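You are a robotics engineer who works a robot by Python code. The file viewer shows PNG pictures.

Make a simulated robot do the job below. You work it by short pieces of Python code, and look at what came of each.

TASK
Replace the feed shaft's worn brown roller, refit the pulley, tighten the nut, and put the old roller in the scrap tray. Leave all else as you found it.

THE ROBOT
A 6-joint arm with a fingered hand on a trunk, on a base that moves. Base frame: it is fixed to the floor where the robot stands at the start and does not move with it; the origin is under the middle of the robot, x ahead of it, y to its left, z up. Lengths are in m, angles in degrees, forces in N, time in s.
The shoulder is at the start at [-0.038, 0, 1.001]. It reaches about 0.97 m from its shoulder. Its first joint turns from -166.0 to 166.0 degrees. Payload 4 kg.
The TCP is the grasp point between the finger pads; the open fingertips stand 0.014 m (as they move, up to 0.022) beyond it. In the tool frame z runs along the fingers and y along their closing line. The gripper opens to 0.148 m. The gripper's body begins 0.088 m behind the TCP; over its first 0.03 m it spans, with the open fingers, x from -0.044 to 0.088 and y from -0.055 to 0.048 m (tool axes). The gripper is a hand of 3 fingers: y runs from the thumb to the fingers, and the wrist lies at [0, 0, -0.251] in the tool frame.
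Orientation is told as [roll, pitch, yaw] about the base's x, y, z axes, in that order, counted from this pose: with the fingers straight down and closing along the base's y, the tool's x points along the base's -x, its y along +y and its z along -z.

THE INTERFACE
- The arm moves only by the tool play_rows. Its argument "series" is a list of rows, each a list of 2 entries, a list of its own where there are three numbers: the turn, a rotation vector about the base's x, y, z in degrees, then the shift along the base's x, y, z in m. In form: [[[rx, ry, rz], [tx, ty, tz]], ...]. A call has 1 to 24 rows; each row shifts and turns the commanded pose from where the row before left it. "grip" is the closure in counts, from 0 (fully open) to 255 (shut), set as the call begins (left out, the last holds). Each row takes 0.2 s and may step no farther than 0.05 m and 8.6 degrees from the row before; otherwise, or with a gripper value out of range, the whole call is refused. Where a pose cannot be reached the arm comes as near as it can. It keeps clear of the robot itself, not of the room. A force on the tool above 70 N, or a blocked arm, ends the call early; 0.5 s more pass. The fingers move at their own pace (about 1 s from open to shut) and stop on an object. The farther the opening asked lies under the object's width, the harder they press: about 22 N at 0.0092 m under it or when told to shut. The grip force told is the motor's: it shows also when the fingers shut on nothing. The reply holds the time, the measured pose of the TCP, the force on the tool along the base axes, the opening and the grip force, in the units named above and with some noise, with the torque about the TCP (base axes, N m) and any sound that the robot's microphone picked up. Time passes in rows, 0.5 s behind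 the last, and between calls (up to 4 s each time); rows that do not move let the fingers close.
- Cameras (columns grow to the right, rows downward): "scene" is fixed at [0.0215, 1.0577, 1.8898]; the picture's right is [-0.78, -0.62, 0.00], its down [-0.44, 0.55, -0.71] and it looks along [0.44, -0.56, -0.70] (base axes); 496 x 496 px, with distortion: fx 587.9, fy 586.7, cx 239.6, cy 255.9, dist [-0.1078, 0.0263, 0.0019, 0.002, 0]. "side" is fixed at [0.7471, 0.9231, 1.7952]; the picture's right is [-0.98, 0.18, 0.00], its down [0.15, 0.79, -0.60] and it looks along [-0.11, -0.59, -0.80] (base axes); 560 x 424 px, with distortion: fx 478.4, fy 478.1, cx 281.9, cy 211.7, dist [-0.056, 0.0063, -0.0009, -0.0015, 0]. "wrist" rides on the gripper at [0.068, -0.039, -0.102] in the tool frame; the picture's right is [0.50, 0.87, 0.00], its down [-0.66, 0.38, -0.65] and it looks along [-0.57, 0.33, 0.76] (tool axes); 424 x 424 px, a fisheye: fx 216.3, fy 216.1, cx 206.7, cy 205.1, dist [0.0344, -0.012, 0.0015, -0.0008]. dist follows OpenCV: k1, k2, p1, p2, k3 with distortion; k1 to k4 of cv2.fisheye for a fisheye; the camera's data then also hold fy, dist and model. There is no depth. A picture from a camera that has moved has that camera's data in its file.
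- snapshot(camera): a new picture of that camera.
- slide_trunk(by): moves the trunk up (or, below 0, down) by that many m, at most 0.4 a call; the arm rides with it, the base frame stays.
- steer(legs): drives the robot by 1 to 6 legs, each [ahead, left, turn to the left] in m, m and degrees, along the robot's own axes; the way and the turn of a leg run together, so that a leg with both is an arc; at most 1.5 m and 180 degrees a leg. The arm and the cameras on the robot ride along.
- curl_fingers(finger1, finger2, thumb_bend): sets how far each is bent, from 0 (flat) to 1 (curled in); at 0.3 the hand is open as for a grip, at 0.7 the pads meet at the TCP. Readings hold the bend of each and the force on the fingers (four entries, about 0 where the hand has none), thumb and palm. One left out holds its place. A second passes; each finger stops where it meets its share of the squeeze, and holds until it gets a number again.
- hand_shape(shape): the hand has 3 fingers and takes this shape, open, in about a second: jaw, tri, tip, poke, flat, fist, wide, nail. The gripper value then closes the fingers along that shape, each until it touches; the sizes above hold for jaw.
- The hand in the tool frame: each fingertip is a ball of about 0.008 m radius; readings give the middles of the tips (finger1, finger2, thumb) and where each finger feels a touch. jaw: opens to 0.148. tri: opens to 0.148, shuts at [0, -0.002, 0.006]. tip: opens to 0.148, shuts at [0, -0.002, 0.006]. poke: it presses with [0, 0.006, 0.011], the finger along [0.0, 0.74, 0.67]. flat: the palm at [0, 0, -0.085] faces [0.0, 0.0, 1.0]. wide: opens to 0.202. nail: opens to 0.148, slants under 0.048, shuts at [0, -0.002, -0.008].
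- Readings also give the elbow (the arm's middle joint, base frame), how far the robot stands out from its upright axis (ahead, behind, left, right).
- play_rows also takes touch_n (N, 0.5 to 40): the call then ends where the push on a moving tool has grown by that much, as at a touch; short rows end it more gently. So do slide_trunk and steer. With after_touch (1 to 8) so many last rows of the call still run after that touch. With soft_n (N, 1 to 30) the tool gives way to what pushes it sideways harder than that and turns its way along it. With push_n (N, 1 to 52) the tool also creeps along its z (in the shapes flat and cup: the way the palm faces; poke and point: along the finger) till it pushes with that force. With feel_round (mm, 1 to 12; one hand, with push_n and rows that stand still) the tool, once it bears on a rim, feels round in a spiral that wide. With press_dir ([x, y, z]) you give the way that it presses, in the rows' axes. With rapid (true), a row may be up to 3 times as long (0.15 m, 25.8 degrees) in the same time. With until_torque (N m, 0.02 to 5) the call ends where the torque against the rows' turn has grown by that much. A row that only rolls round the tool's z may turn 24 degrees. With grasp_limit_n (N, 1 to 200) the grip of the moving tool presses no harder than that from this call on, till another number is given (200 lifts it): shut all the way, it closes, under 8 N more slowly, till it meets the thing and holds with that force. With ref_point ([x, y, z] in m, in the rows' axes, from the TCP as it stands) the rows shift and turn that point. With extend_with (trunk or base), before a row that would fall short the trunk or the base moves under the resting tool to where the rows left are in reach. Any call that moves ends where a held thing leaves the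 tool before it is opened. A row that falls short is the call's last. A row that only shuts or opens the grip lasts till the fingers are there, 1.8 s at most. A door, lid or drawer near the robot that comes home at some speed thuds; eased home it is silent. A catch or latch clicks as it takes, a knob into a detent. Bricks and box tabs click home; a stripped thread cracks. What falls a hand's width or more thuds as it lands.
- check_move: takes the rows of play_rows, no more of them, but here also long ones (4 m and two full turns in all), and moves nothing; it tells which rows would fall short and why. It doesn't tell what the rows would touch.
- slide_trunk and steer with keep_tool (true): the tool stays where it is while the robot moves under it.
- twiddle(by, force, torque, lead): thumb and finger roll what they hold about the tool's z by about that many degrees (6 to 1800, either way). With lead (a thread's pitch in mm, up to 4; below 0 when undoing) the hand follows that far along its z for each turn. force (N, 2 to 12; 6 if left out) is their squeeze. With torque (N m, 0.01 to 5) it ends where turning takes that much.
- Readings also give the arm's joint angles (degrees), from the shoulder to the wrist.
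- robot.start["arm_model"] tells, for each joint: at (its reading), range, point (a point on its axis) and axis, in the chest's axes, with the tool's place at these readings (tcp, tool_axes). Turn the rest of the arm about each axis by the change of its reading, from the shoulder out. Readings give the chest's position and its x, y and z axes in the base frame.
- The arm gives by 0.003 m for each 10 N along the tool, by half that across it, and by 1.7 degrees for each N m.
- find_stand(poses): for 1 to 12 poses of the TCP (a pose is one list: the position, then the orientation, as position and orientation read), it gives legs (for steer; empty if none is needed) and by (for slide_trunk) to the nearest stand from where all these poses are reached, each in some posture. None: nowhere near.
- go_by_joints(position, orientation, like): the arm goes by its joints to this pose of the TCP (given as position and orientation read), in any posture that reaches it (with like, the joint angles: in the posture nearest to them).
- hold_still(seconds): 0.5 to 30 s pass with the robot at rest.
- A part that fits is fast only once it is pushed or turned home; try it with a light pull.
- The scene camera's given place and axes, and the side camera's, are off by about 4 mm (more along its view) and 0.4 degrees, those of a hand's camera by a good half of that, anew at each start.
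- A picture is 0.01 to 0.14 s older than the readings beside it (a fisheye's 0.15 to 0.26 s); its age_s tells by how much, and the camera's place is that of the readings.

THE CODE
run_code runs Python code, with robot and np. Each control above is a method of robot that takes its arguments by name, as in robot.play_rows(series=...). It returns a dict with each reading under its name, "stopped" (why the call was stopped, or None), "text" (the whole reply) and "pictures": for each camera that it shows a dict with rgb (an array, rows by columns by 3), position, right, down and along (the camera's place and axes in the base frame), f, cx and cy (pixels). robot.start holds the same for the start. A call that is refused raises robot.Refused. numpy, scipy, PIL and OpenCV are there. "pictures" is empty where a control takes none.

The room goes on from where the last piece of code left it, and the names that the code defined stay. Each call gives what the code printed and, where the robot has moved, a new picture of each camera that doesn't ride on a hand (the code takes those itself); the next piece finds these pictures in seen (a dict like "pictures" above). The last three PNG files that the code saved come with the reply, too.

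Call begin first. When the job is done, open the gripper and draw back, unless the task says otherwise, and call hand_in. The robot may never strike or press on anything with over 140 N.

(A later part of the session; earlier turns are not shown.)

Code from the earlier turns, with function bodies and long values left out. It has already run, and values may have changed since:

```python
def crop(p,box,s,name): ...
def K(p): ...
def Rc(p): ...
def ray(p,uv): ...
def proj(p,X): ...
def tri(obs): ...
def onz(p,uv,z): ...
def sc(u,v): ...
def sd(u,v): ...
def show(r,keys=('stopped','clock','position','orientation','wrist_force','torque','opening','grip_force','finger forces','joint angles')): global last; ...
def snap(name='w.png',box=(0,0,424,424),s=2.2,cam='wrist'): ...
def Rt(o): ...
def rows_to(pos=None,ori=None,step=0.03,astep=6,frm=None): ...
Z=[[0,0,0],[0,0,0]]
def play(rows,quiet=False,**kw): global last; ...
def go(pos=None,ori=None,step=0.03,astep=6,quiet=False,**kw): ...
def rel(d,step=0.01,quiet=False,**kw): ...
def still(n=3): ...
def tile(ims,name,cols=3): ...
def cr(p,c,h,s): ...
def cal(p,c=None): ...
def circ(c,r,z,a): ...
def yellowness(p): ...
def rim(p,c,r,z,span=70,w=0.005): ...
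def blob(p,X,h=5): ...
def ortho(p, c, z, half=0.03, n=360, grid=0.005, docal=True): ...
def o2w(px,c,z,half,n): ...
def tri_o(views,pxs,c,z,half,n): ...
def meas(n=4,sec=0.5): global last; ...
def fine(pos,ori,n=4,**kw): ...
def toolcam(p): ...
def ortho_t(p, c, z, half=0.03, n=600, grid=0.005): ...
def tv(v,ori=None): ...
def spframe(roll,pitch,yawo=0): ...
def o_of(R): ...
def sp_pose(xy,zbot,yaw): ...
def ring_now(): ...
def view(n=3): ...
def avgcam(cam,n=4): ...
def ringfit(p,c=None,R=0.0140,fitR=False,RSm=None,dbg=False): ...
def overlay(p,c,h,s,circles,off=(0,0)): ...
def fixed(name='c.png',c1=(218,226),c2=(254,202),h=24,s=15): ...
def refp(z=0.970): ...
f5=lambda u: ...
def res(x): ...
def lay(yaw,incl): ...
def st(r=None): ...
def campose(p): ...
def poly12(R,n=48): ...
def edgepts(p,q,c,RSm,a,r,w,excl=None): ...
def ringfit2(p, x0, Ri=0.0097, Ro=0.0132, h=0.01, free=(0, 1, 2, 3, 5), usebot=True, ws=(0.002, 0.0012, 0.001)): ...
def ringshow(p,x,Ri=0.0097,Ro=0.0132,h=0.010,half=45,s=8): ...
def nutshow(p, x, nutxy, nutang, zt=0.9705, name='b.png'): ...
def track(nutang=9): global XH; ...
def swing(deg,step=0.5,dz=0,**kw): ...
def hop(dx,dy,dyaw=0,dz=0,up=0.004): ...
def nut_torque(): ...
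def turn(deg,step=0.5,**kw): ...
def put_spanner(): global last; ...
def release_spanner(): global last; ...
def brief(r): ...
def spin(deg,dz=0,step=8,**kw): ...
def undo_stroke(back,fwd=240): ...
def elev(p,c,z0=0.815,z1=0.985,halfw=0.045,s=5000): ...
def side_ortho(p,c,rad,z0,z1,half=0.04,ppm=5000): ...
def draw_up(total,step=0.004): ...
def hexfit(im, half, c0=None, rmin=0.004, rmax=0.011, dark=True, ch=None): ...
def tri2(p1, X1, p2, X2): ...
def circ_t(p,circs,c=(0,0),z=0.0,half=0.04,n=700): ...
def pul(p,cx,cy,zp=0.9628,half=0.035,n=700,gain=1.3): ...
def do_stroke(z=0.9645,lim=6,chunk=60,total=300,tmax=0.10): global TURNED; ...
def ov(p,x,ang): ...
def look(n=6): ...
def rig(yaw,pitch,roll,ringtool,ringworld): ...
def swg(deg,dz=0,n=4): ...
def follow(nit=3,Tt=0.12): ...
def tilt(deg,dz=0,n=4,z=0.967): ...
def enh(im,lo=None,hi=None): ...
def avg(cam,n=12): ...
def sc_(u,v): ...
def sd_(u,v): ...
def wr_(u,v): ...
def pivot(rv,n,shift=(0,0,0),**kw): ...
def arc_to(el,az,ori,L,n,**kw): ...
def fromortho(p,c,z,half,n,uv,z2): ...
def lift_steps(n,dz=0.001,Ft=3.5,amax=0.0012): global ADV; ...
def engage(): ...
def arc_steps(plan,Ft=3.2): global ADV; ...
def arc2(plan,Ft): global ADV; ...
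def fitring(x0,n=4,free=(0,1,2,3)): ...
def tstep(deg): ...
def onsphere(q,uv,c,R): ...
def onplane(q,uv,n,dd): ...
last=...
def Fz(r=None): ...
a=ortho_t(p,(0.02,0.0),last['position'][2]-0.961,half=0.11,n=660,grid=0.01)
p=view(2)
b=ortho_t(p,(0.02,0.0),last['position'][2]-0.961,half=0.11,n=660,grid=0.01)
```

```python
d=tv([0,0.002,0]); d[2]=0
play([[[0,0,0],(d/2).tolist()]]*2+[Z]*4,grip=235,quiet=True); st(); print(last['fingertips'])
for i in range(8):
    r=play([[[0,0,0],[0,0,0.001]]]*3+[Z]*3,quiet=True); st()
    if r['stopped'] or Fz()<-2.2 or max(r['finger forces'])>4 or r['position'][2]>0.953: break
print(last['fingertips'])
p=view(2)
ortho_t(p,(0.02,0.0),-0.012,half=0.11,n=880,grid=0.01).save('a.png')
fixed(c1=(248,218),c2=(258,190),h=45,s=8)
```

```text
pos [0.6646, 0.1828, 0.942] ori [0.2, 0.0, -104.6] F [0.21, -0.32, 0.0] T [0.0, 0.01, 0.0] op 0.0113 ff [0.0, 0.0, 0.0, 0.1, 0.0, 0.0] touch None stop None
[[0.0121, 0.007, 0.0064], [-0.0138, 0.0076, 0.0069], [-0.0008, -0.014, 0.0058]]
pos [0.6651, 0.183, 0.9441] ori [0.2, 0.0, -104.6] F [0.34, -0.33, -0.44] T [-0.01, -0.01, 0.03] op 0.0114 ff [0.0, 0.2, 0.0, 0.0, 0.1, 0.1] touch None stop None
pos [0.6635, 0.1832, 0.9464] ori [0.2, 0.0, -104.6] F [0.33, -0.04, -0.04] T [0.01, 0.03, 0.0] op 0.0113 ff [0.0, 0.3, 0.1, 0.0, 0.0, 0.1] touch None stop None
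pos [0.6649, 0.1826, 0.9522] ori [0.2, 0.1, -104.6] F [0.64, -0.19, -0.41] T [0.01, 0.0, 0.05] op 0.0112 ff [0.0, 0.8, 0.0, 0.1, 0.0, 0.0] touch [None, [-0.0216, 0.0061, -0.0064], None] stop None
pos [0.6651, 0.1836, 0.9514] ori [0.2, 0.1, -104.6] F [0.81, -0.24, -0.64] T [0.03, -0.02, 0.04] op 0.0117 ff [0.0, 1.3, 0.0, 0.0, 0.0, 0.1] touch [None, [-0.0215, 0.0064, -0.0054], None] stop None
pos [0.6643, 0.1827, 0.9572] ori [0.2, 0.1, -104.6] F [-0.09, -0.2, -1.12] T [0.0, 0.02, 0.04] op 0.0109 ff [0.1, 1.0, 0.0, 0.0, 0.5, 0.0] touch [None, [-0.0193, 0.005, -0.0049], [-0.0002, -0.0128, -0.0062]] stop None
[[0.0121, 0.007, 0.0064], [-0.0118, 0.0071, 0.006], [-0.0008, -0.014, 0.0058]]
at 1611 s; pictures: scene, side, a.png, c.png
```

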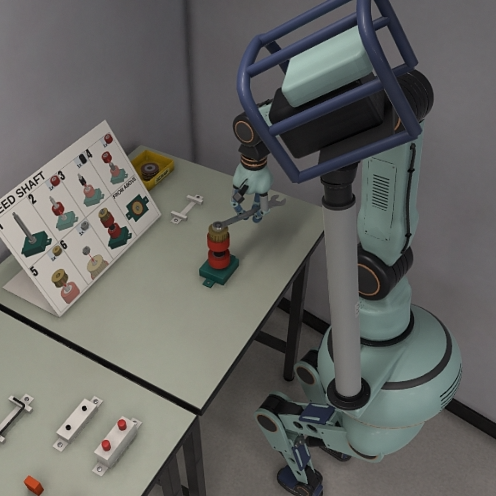

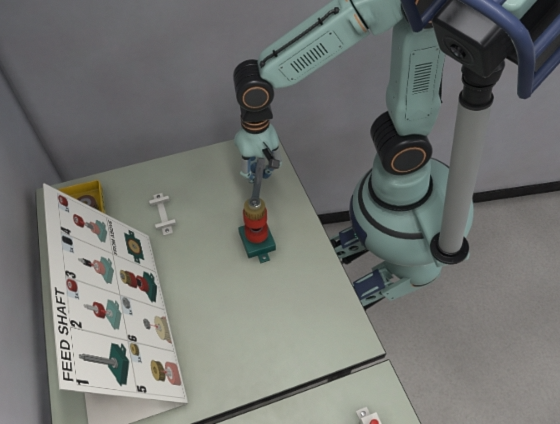

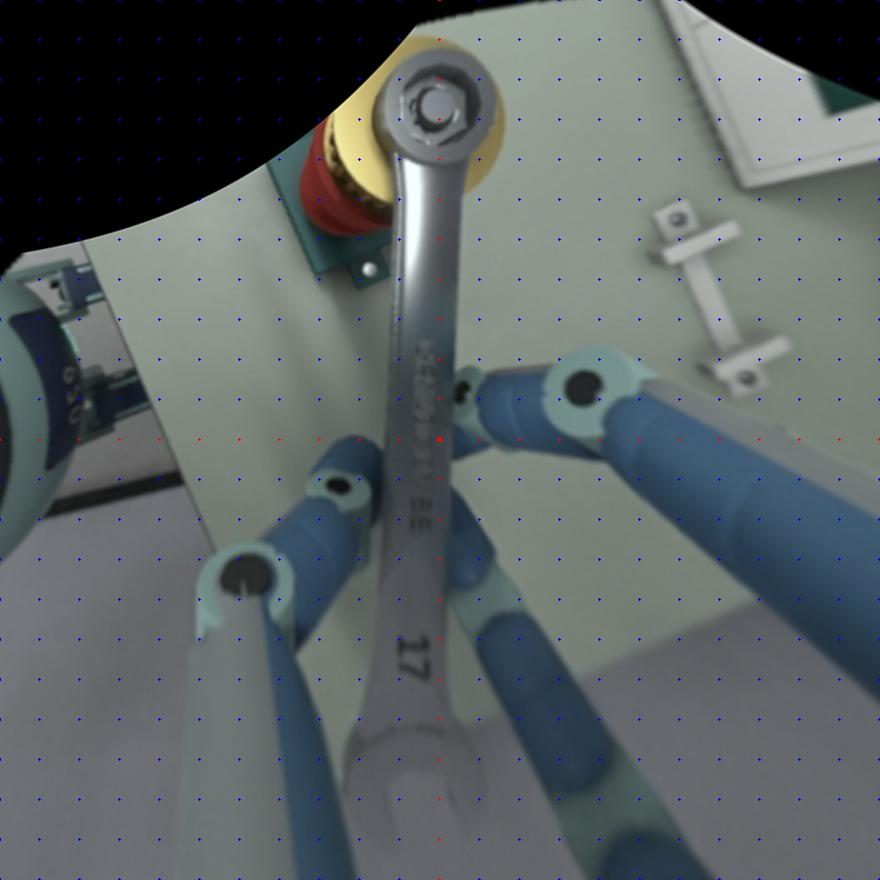

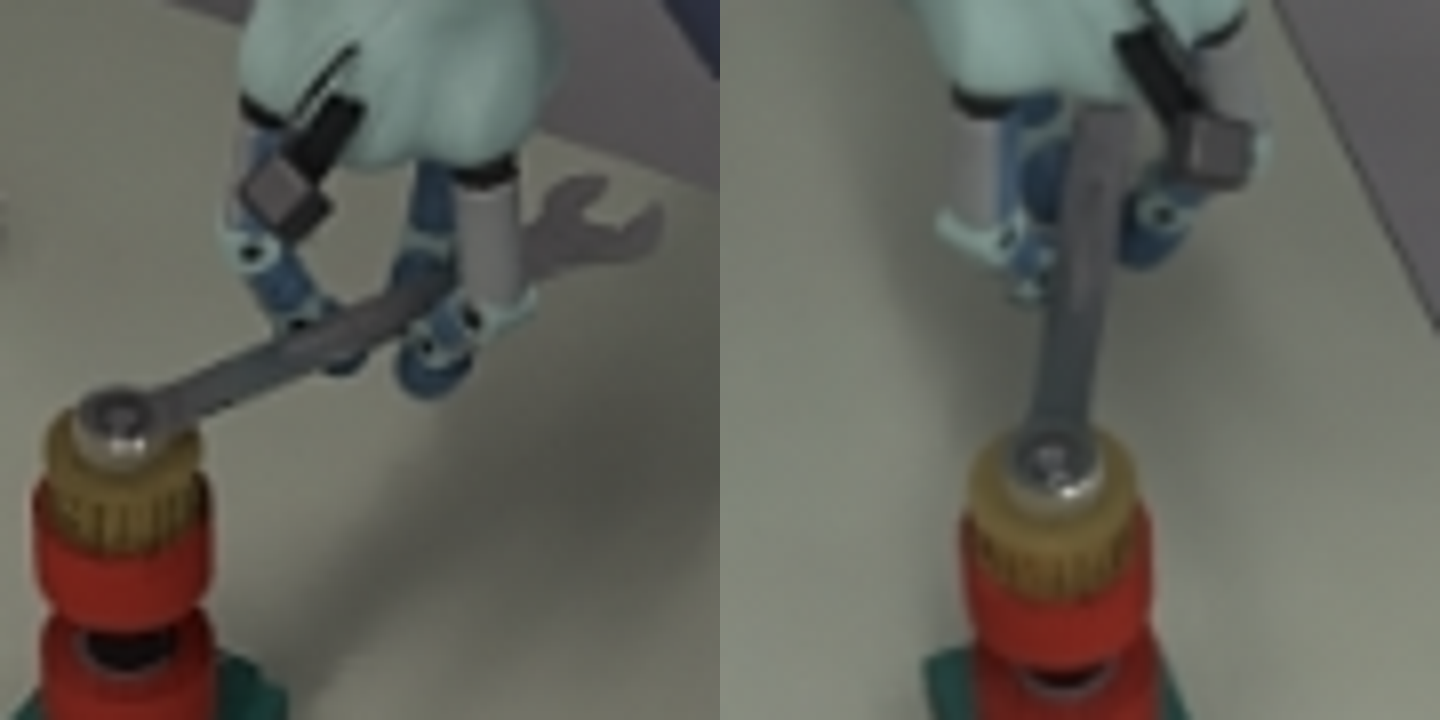

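```python
for i in range(2):
    r=play([[[0,0,0],[0,0,0.001]]]*2+[Z]*3,quiet=True); st()
    if r['stopped'] or Fz()<-2.2 or max(r['finger forces'])>4: break
print(last['fingertips'])
def sp_in_tool(p,zr=-0.012):
    tile([ortho_t(p,(0.02,0.0),zr,half=0.11,n=720,grid=0.01),ortho_t(p,(0.1,-0.002),zr,half=0.022,n=720,grid=0)],'a.png',2)
p=view(3); sp_in_tool(p)
fixed(c1=(248,218),c2=(258,190),h=45,s=8)
```

```text
pos [0.6647, 0.183, 0.9588] ori [0.2, 0.1, -104.6] F [-0.21, -0.25, -1.05] T [-0.01, -0.03, 0.02] op 0.0121 ff [0.0, 0.6, 0.0, 0.1, 0.9, 0.0] touch [None, [-0.019, 0.0054, -0.0054], [0.0002, -0.0123, -0.006]] stop None
pos [0.666, 0.1835, 0.9608] ori [0.2, 0.0, -104.6] F [0.08, -0.06, -1.06] T [0.0, -0.03, 0.01] op 0.0102 ff [0.2, 0.8, 0.1, 0.1, 1.5, 0.1] touch [[0.0202, 0.0049, -0.0052], [-0.0203, 0.0044, -0.0057], [0.0002, -0.0128, -0.0057]] stop None
[[0.0121, 0.007, 0.0064], [-0.0131, 0.0069, 0.0058], [-0.0008, -0.014, 0.0058]]
at 1613 s; pictures: scene, side, a.png, c.png
```

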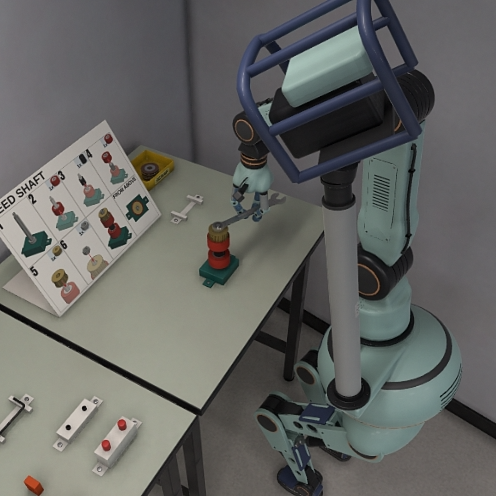

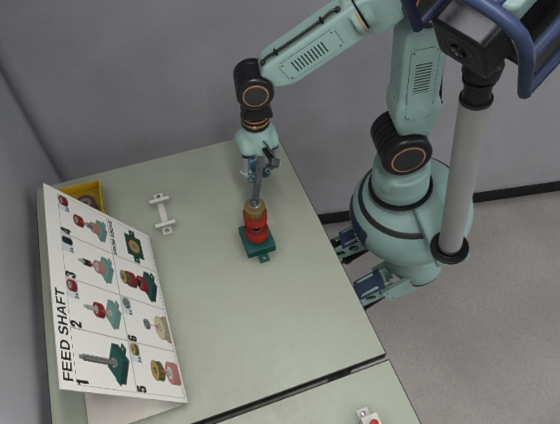

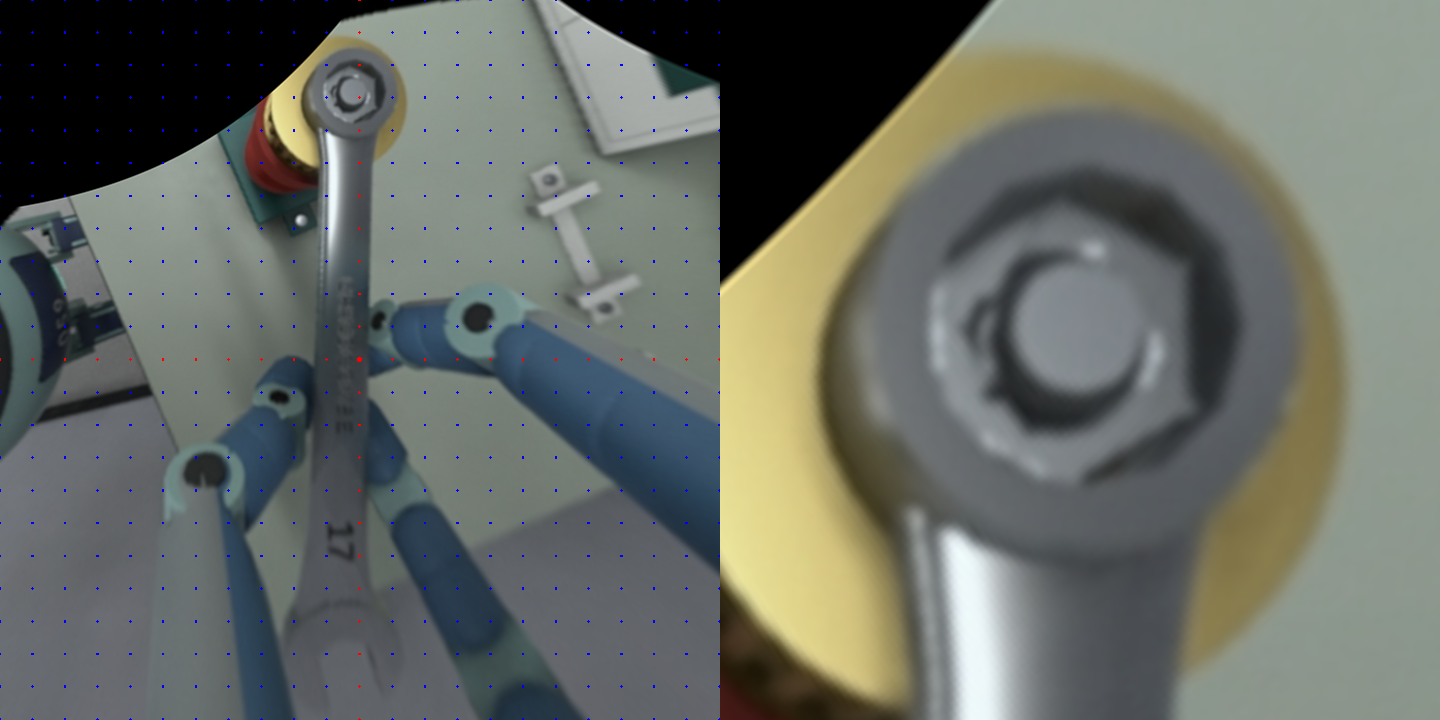

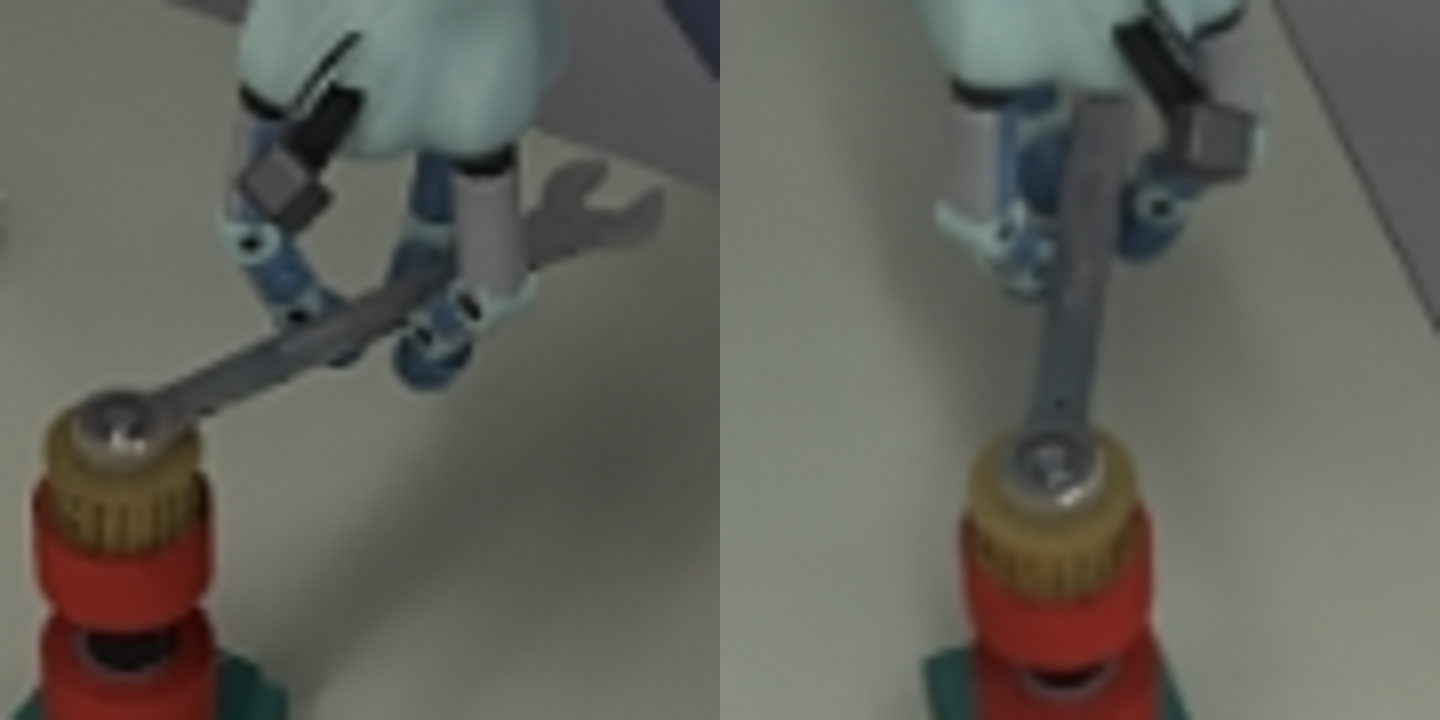

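```python
r=play([Z]*8,grip=255,grasp_limit_n=6,quiet=True); st(); print(last['fingertips'],last['grip_force'])
r=still(5); st(); print(last['fingertips'],last['grip_force'])
p=view(3); sp_in_tool(p)
```

```text
pos [0.666, 0.1834, 0.9608] ori [0.2, 0.0, -104.6] F [0.09, -0.1, -0.05] T [-0.03, -0.03, -0.01] op 0.0042 ff [0.6, 1.3, 0.1, 0.0, 5.2, 0.0] touch [[0.0204, 0.0041, -0.0085], [-0.0195, 0.0037, -0.0078], [-0.0001, -0.0138, -0.009]] stop None
[[0.0059, 0.0039, 0.0053], [-0.0056, 0.0032, 0.0061], [0.0005, -0.0118, 0.0047]] 6.3
pos [0.666, 0.1834, 0.9608] ori [0.2, 0.0, -104.6] F [0.28, -0.36, 0.08] T [-0.02, 0.0, 0.02] op 0.0042 ff [0.7, 1.4, 0.1, 0.0, 5.2, 0.0] touch [[0.0203, 0.004, -0.0087], [-0.02, 0.0036, -0.0083], [0.0001, -0.0145, -0.0093]] stop None
[[0.0059, 0.0039, 0.0053], [-0.0056, 0.0032, 0.0061], [0.0001, -0.0109, 0.0045]] 5.9
at 1616 s; pictures: scene, side, a.png
```

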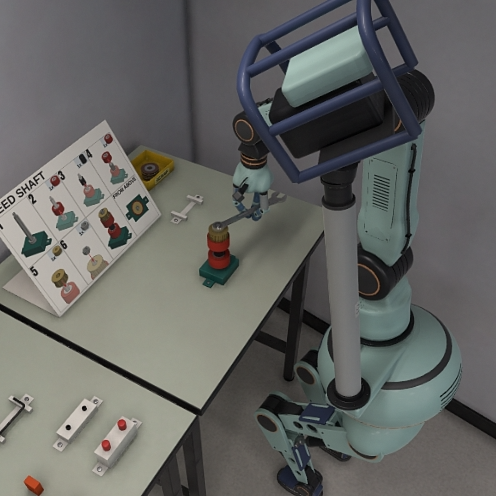

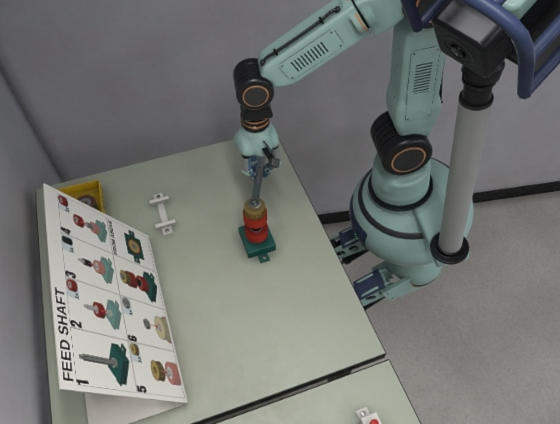

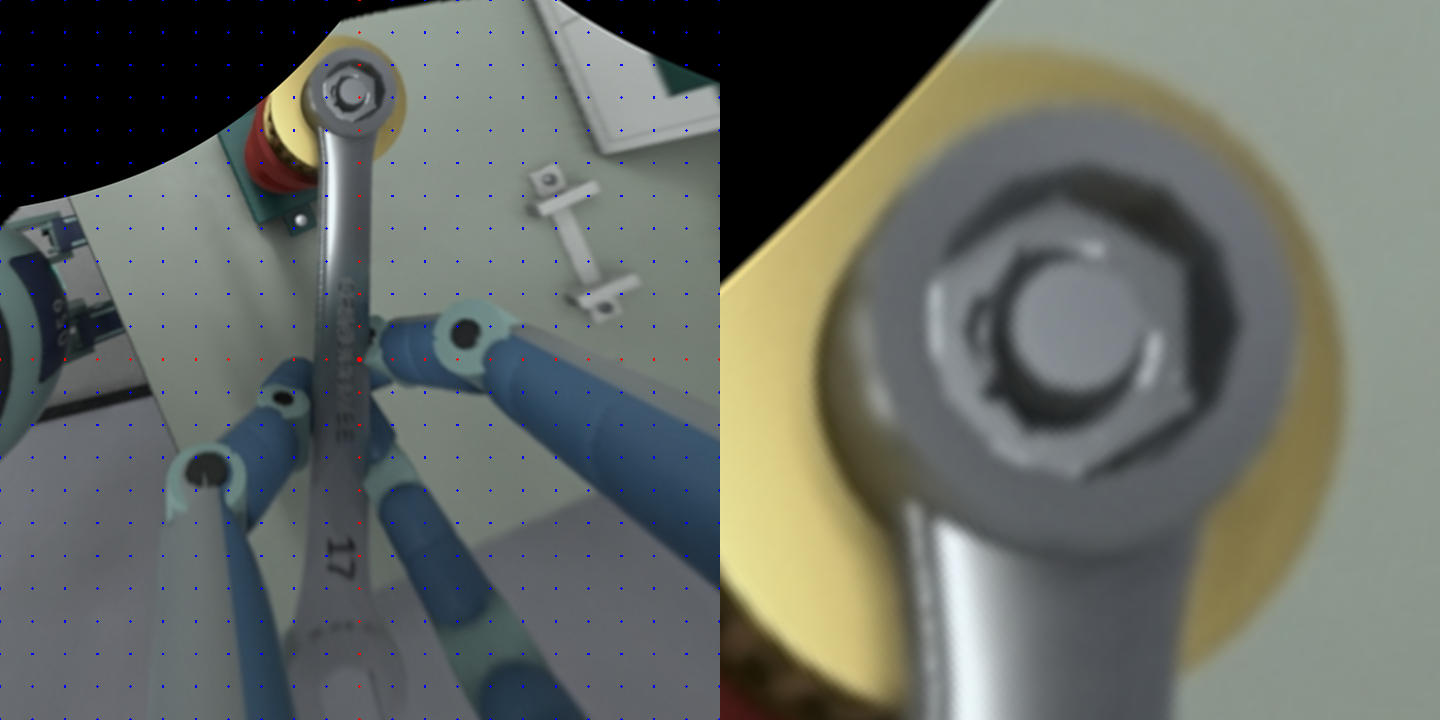

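```python
for i in range(3):
    r=play([[[0,0,0],[0,0,0.001]]]*2+[Z]*3,quiet=True); st()
    if r['stopped'] or Fz()<-2.5: break
print(last['fingertips'])
p=view(3); sp_in_tool(p)
fixed(c1=(248,218),c2=(258,190),h=45,s=8)
```

```text
pos [0.6655, 0.1838, 0.9614] ori [0.2, 0.0, -104.6] F [0.11, 0.04, -0.03] T [-0.04, -0.01, -0.01] op 0.0042 ff [0.5, 1.7, 0.1, 0.1, 5.1, 0.0] touch [[0.0212, 0.0049, -0.0091], [-0.0198, 0.0035, -0.0084], [-0.0002, -0.0148, -0.008]] stop None
pos [0.665, 0.1838, 0.9632] ori [0.2, 0.0, -104.6] F [0.46, -0.75, -2.29] T [-0.04, 0.02, 0.0] op 0.0042 ff [0.5, 2.0, 0.0, 0.1, 5.1, 0.0] touch [[0.0203, 0.0036, -0.0094], [-0.0198, 0.0037, -0.0108], [0.0002, -0.0128, -0.0078]] stop None
pos [0.6648, 0.1828, 0.965] ori [0.2, 0.0, -104.6] F [0.73, -0.69, -3.57] T [-0.04, -0.04, 0.03] op 0.0042 ff [0.3, 2.2, 0.0, 0.0, 5.6, 0.0] touch [None, [-0.0203, 0.0038, -0.0101], [-0.0008, -0.013, -0.008]] stop None
[[0.0059, 0.0039, 0.0053], [-0.0056, 0.0032, 0.0061], [0.0001, -0.0109, 0.0045]]
at 1619 s; pictures: scene, side, a.png, c.png
```

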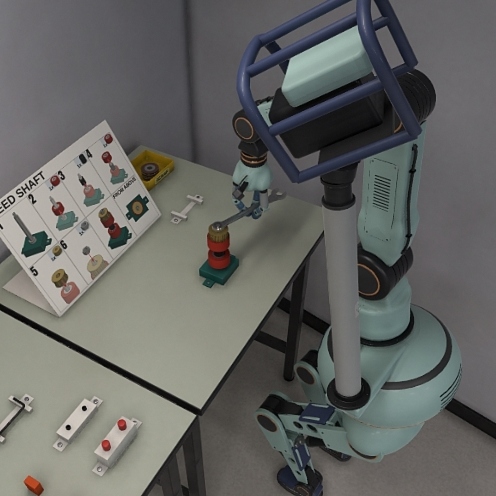

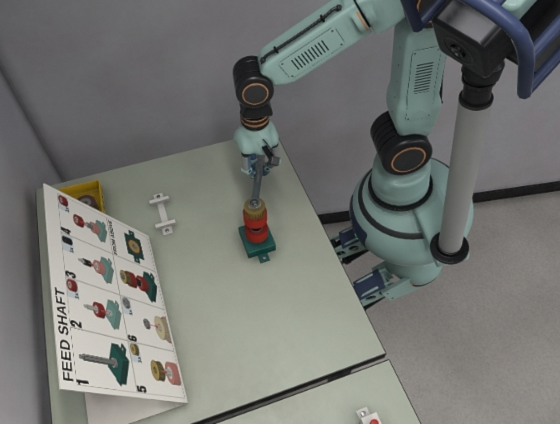

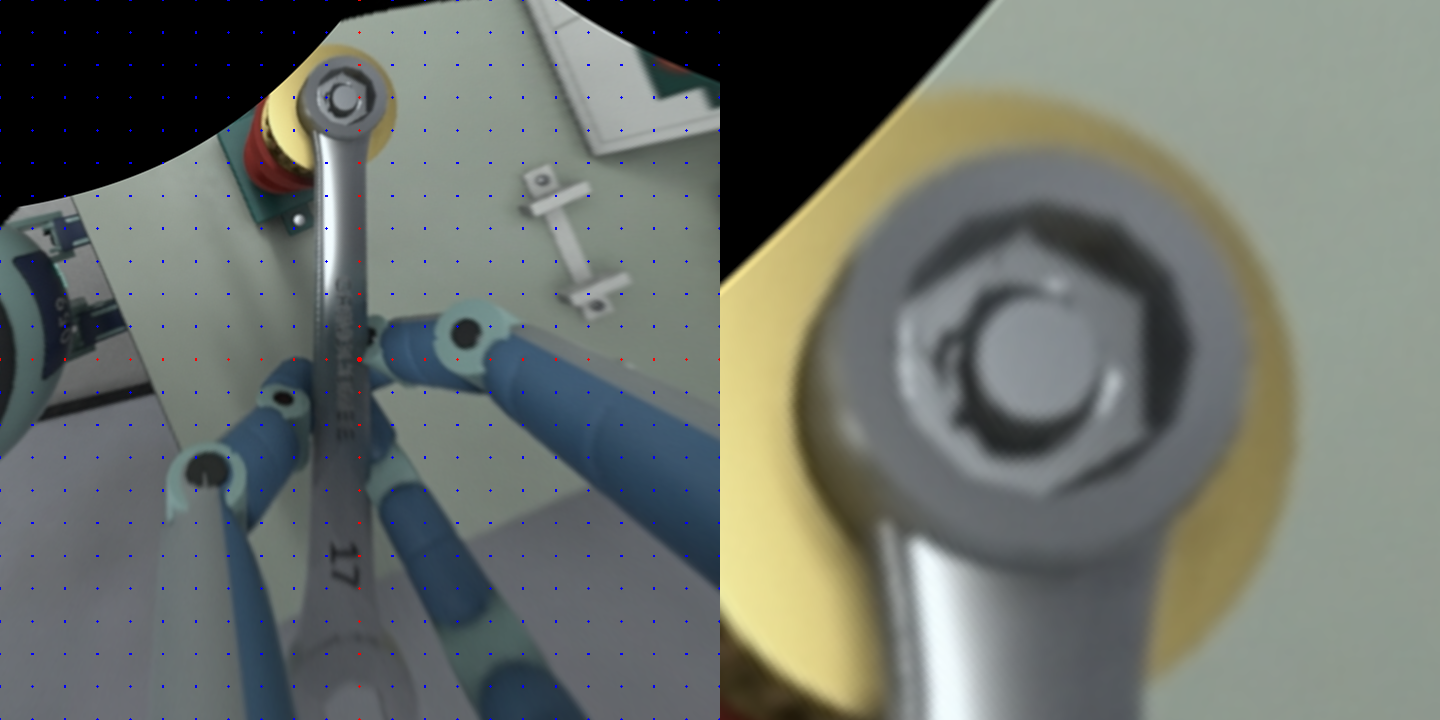

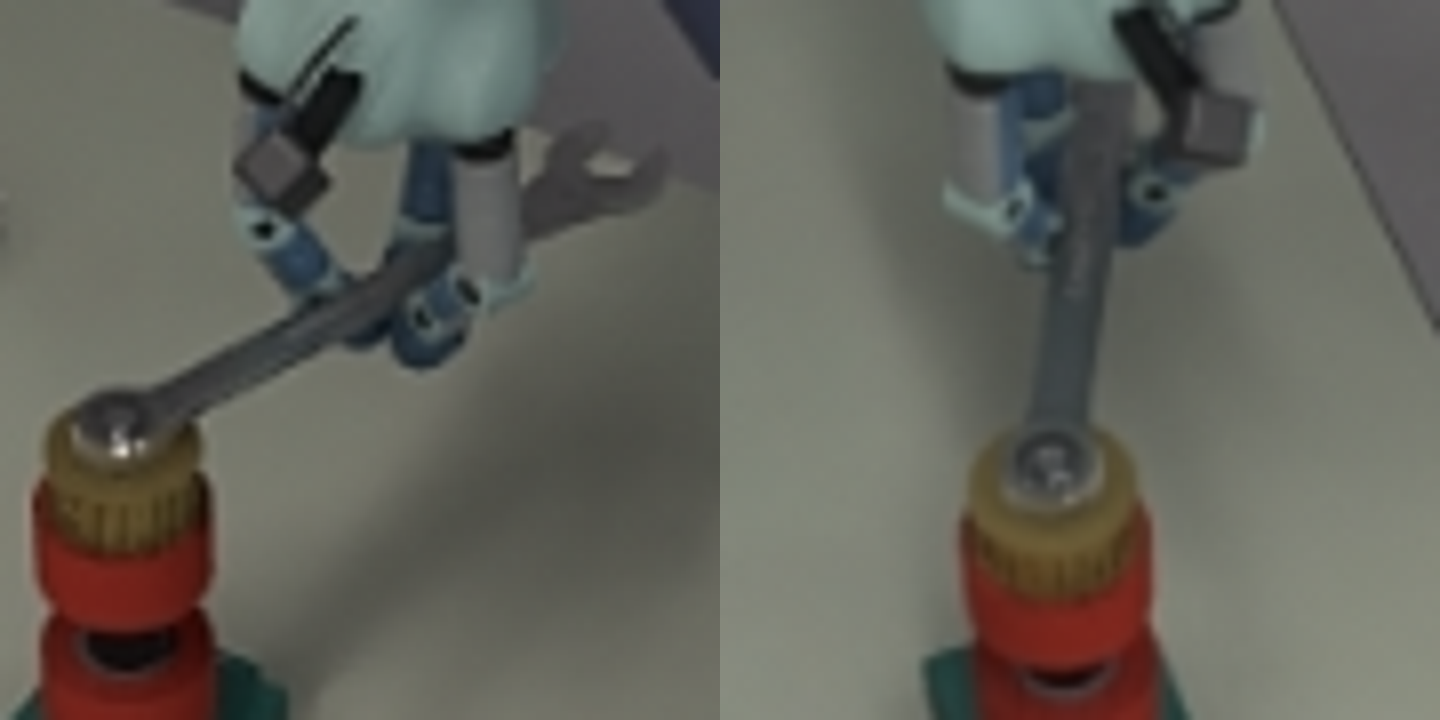

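```python
r=play([[[0,0,0],[0,0,-0.001]]]*5+[Z]*3,quiet=True); st()
PIV=np.array([0.100,-0.004,-0.008])
r=turn(+2.0); st()
r=play([[[0,0,0],[0,0,-0.001]]]*2+[Z]*4,quiet=True); st()
p=view(3); sp_in_tool(p)
fixed(c1=(248,218),c2=(258,190),h=45,s=8)
```

```text
pos [0.6643, 0.1832, 0.9609] ori [0.2, 0.0, -104.6] F [0.58, 0.27, -1.33] T [-0.01, -0.02, -0.02] op 0.0042 ff [1.0, 1.7, 0.1, 0.0, 4.8, 0.1] touch [[0.0213, 0.0041, -0.0093], [-0.0192, 0.0041, -0.0092], [-0.0004, -0.0123, -0.0087]] stop None
yaw -102.4 Tnut (np.float64(0.02), 'radial', np.float64(-1.1), 'Fz', np.float64(-0.91)) Tz [-0.05, 0.0, 0.0] ff [0.8, 1.6, 0.1, 0.0, 4.6, 0.0] touch [[0.021, 0.004, -0.0089], [-0.0208, 0.0025, -0.0102], [-0.0004, -0.0134, -0.0085]] None
pos [0.6693, 0.1836, 0.9611] ori [0.3, 0.2, -102.4] F [0.4, 1.04, -0.91] T [-0.05, 0.0, 0.0] op 0.0042 ff [0.8, 1.6, 0.1, 0.0, 4.6, 0.0] touch [[0.021, 0.004, -0.0089], [-0.0208, 0.0025, -0.0102], [-0.0004, -0.0134, -0.0085]] stop None
pos [0.6682, 0.1823, 0.9603] ori [0.3, 0.2, -102.4] F [-0.06, 0.5, -1.15] T [-0.01, -0.01, 0.0] op 0.0042 ff [1.0, 1.4, 0.1, 0.0, 4.7, 0.0] touch [[0.0213, 0.0042, -0.0089], [-0.0204, 0.0024, -0.0102], [0.0008, -0.013, -0.0083]] stop None
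at 1624 s; pictures: scene, side, a.png, c.png
```

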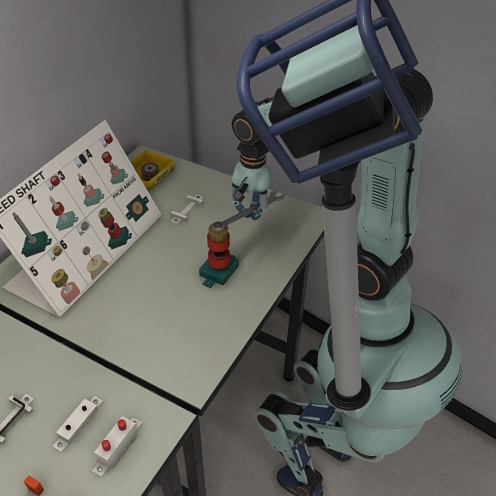

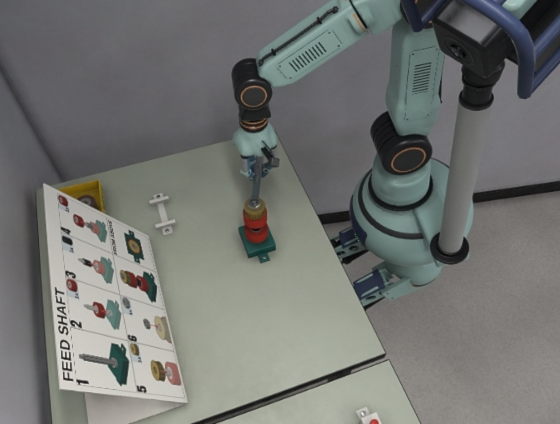

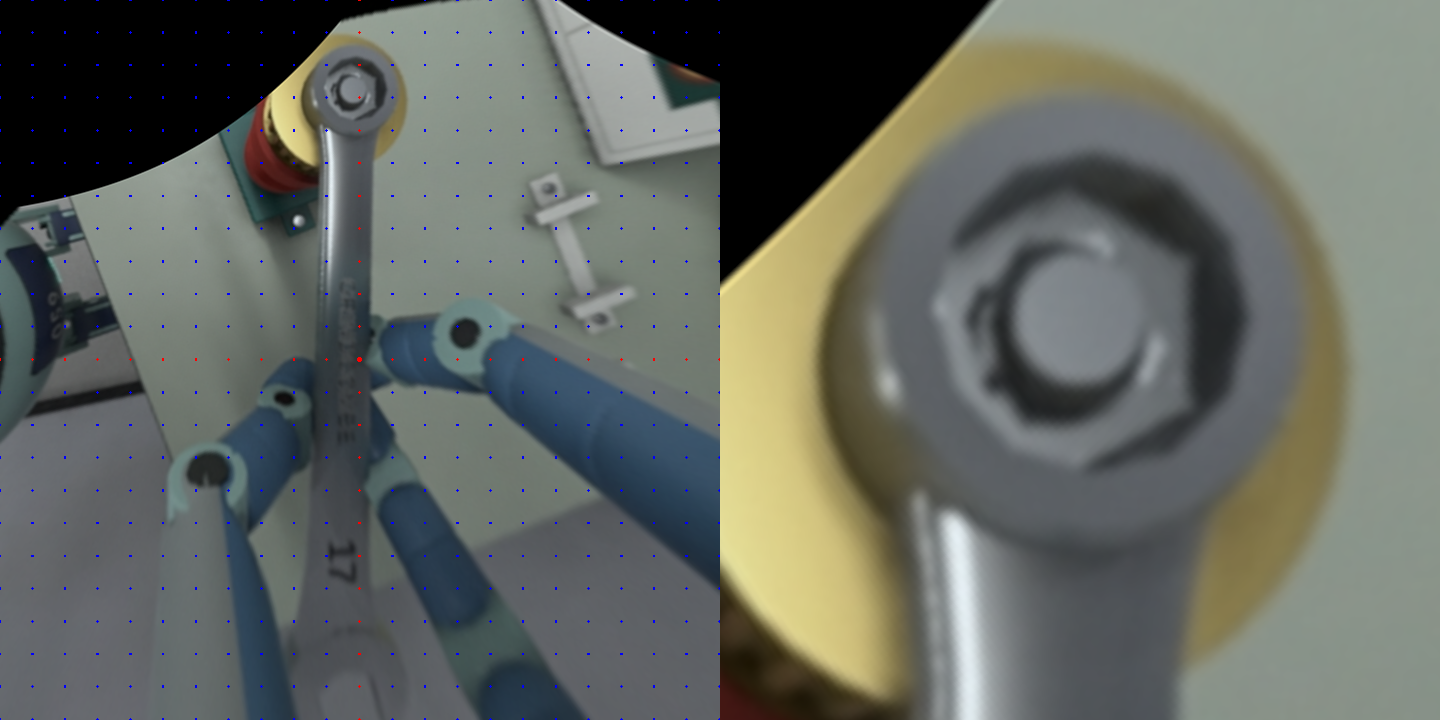

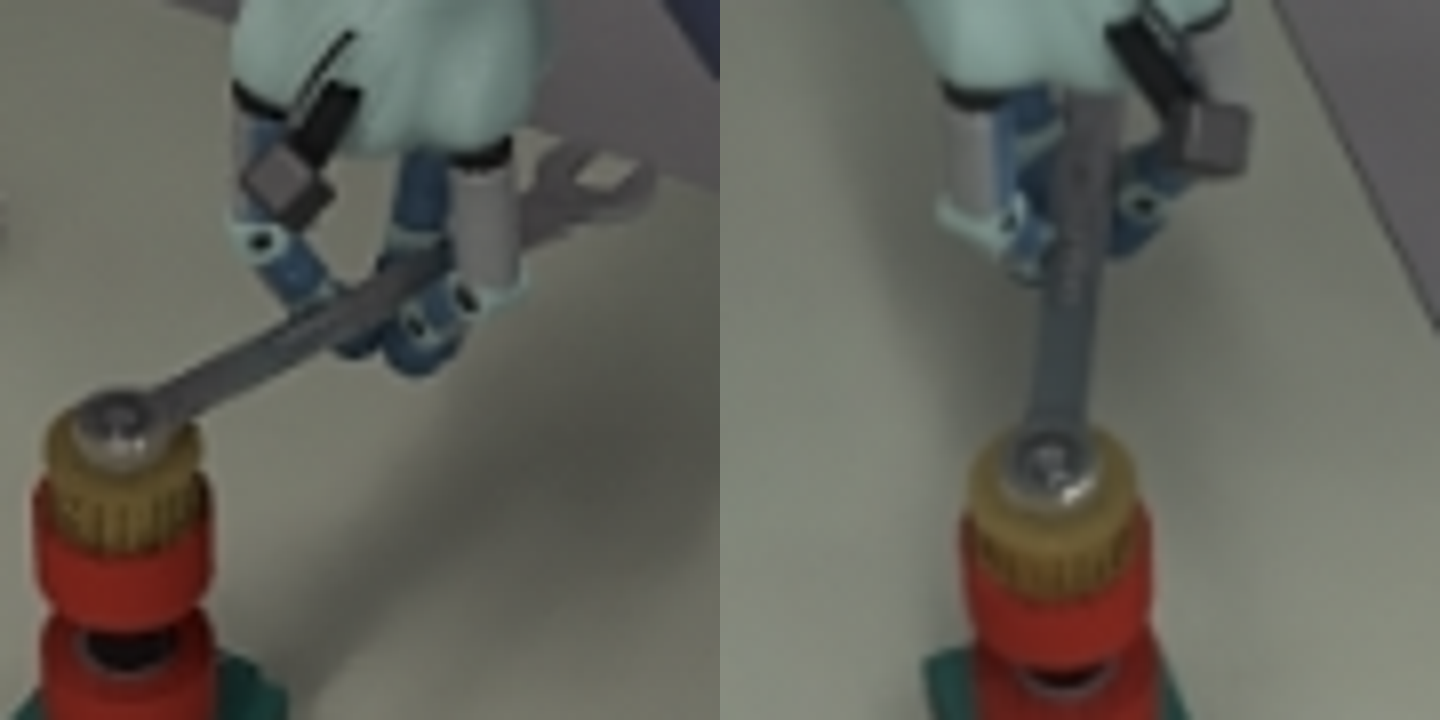

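```python
yaw=np.radians(last['orientation'][2]); ax=np.array([-np.sin(yaw),np.cos(yaw),0])
ref=(Rt(last['orientation'])@PIV).tolist()
rad=tv([1,0,0]); rad[2]=0
r=play([[(ax*0.5).tolist(),(rad*0.00006).tolist()]]*5+[Z]*4,ref_point=ref,quiet=True); st()
p=view(3); a=ortho_t(p,(0.1,-0.002),-0.012,half=0.022,n=480,grid=0)
ims=[a]
for i in range(2):
    ref=(Rt(last['orientation'])@PIV).tolist()
    r=play([[[0,0,0.7],[0,0,0.0005]],[[0,0,-0.7],[0,0,0.0005]],[[0,0,-0.7],[0,0,0.0005]],[[0,0,0.7],[0,0,0.0005]]]+[Z]*4,ref_point=ref,quiet=True); st()
    p=view(3); ims.append(ortho_t(p,(0.1,-0.002),-0.012,half=0.022,n=480,grid=0))
    if r['stopped'] or Fz()<-2.3: break
tile(ims,'a.png',3)
fixed(c1=(248,218),c2=(258,190),h=45,s=8)
```

```text
pos [0.6683, 0.1826, 0.9545] ori [0.2, 2.7, -102.5] F [-0.23, -0.55, -1.16] T [0.02, -0.02, -0.04] op 0.0042 ff [1.2, 1.4, 0.0, 0.1, 4.6, 0.0] touch [[0.0208, 0.0036, -0.0085], [-0.0205, 0.0031, -0.0097], [0.0006, -0.0132, -0.0073]] stop None
pos [0.6683, 0.1832, 0.9561] ori [0.1, 2.6, -102.3] F [0.06, -0.1, -1.36] T [-0.03, 0.02, -0.02] op 0.0042 ff [1.2, 1.4, 0.0, 0.1, 4.5, 0.0] touch [[0.0217, 0.0038, -0.0099], [-0.0201, 0.0034, -0.0101], [0.0002, -0.0122, -0.0086]] stop None
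pos [0.6688, 0.1829, 0.9579] ori [0.2, 2.6, -102.4] F [-0.32, -0.85, -1.35] T [-0.02, -0.02, -0.01] op 0.0041 ff [1.0, 1.3, 0.0, 0.0, 4.3, 0.0] touch [[0.0205, 0.0039, -0.0087], [-0.0193, 0.0035, -0.0106], [-0.001, -0.0116, -0.0068]] stop None
at 1629 s; pictures: scene, side, a.png, c.png
```

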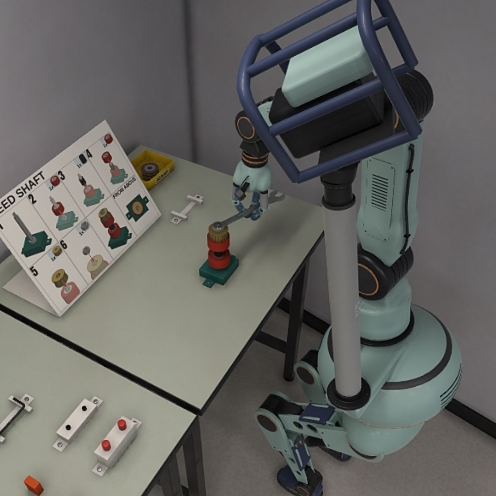

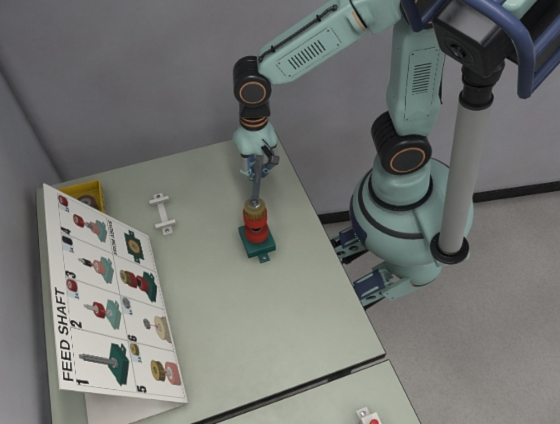

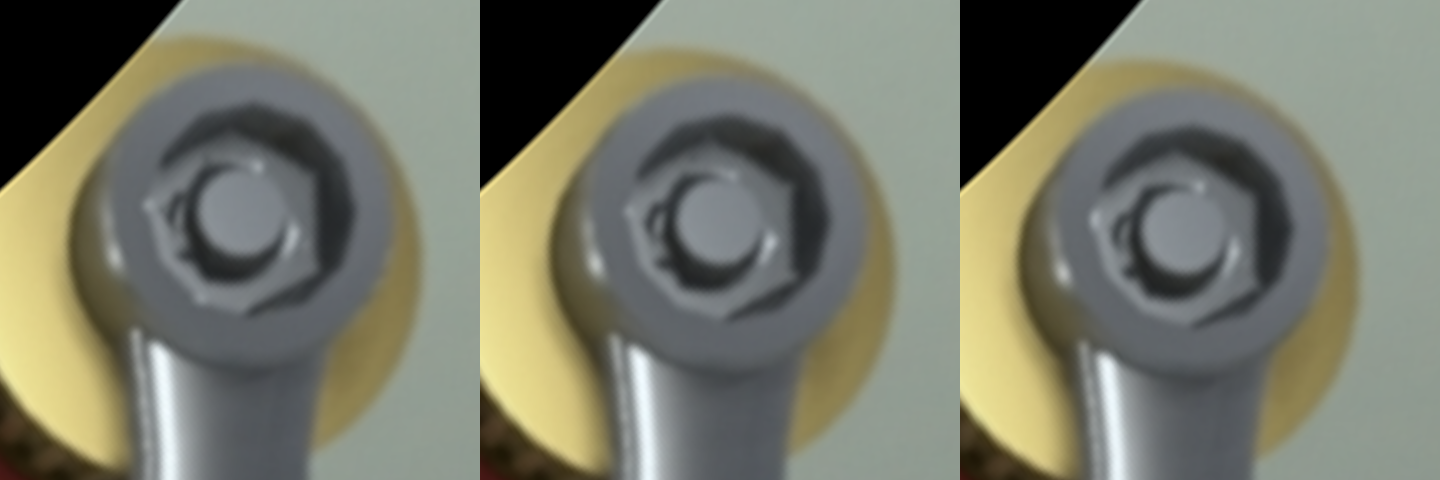

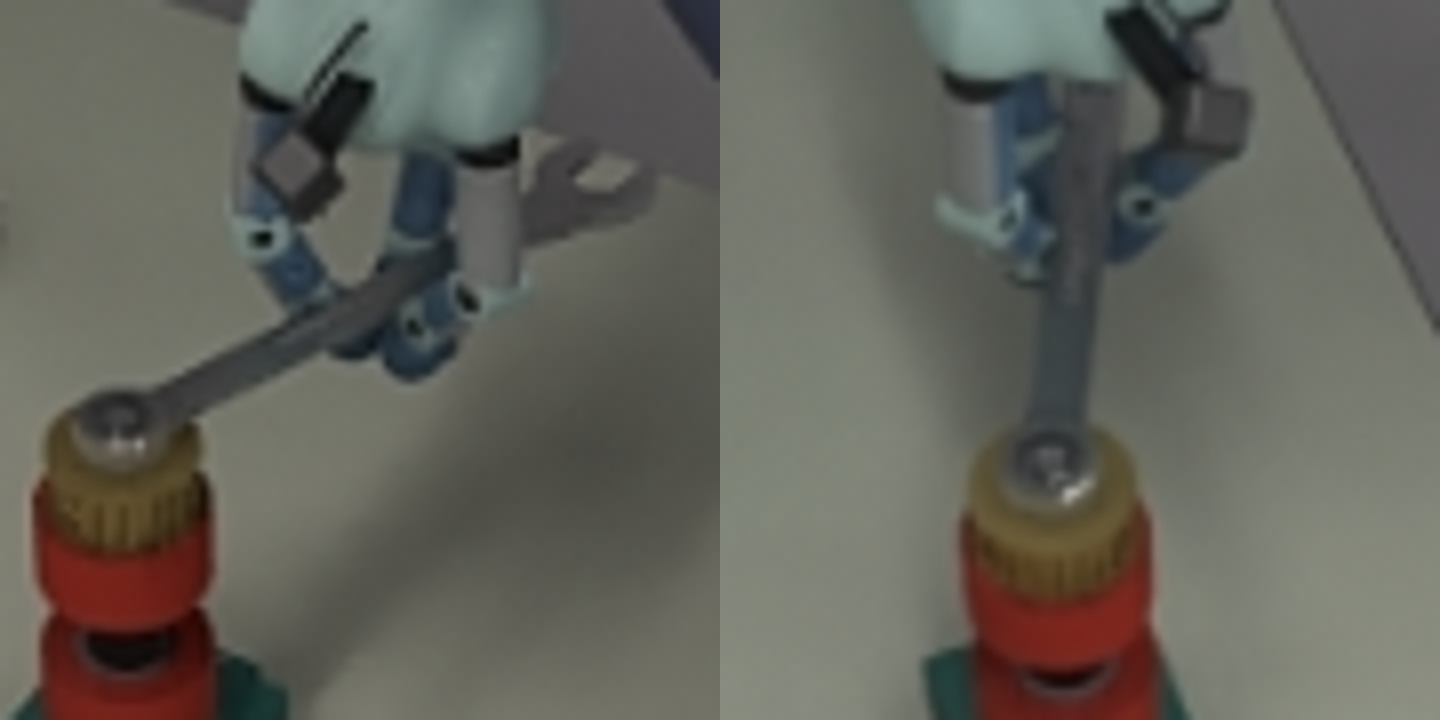

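```python
def axes():
    yaw=np.radians(last['orientation'][2]); ax=np.array([-np.sin(yaw),np.cos(yaw),0]); rad=np.array([-np.cos(yaw),-np.sin(yaw),0]); return ax,rad
def meanF(s=2):
    global last
    last=robot.hold_still(seconds=s); F=np.array(last.get('mean force',last['wrist_force'])); ax,rad=axes()
    print('  F rad %.2f tan %.2f z %.2f'%(F@rad,F@ax,F[2]),'T',last['torque'],'ff',last['finger forces'],'touch',last.get('touch'),'pos',last['position'],last['orientation']); return F
def ringim(n=3):
    p=view(n); return ortho_t(p,(0.1,-0.002),-0.014,half=0.022,n=480,grid=0.005)
ax,rad=axes()
ims=[ringim()]
meanF()
play([[(-ax*2.6/6).tolist(),(np.array([0,0,-0.003/6])).tolist()]]*6+[Z]*2,ref_point=tv([0,-0.004,-0.012]).tolist(),quiet=True); F=meanF(); ims.append(ringim())
tile(ims,'a.png',3)
fixed(c1=(248,218),c2=(258,190),h=45,s=8)
```

```text
F rad -0.69 tan 0.08 z -1.43 T [-0.02, -0.01, 0.03] ff [1.0, 1.2, 0.1, 0.0, 4.3, 0.1] touch [[0.0207, 0.004, -0.0092], [-0.0203, 0.0024, -0.0109], [0.0005, -0.0123, -0.0068]] pos [0.6688, 0.1829, 0.9579] [0.2, 2.6, -102.4]
  F rad -0.01 tan -0.22 z -1.01 T [0.01, 0.0, 0.0] ff [1.3, 1.3, 0.0, 0.0, 4.1, 0.1] touch [[0.0213, 0.0046, -0.0111], [-0.02, 0.0029, -0.0098], [0.0003, -0.0103, -0.005]] pos [0.6693, 0.1827, 0.9557] [0.4, 0.3, -102.5]
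at 1635 s; pictures: scene, side, a.png, c.png
```

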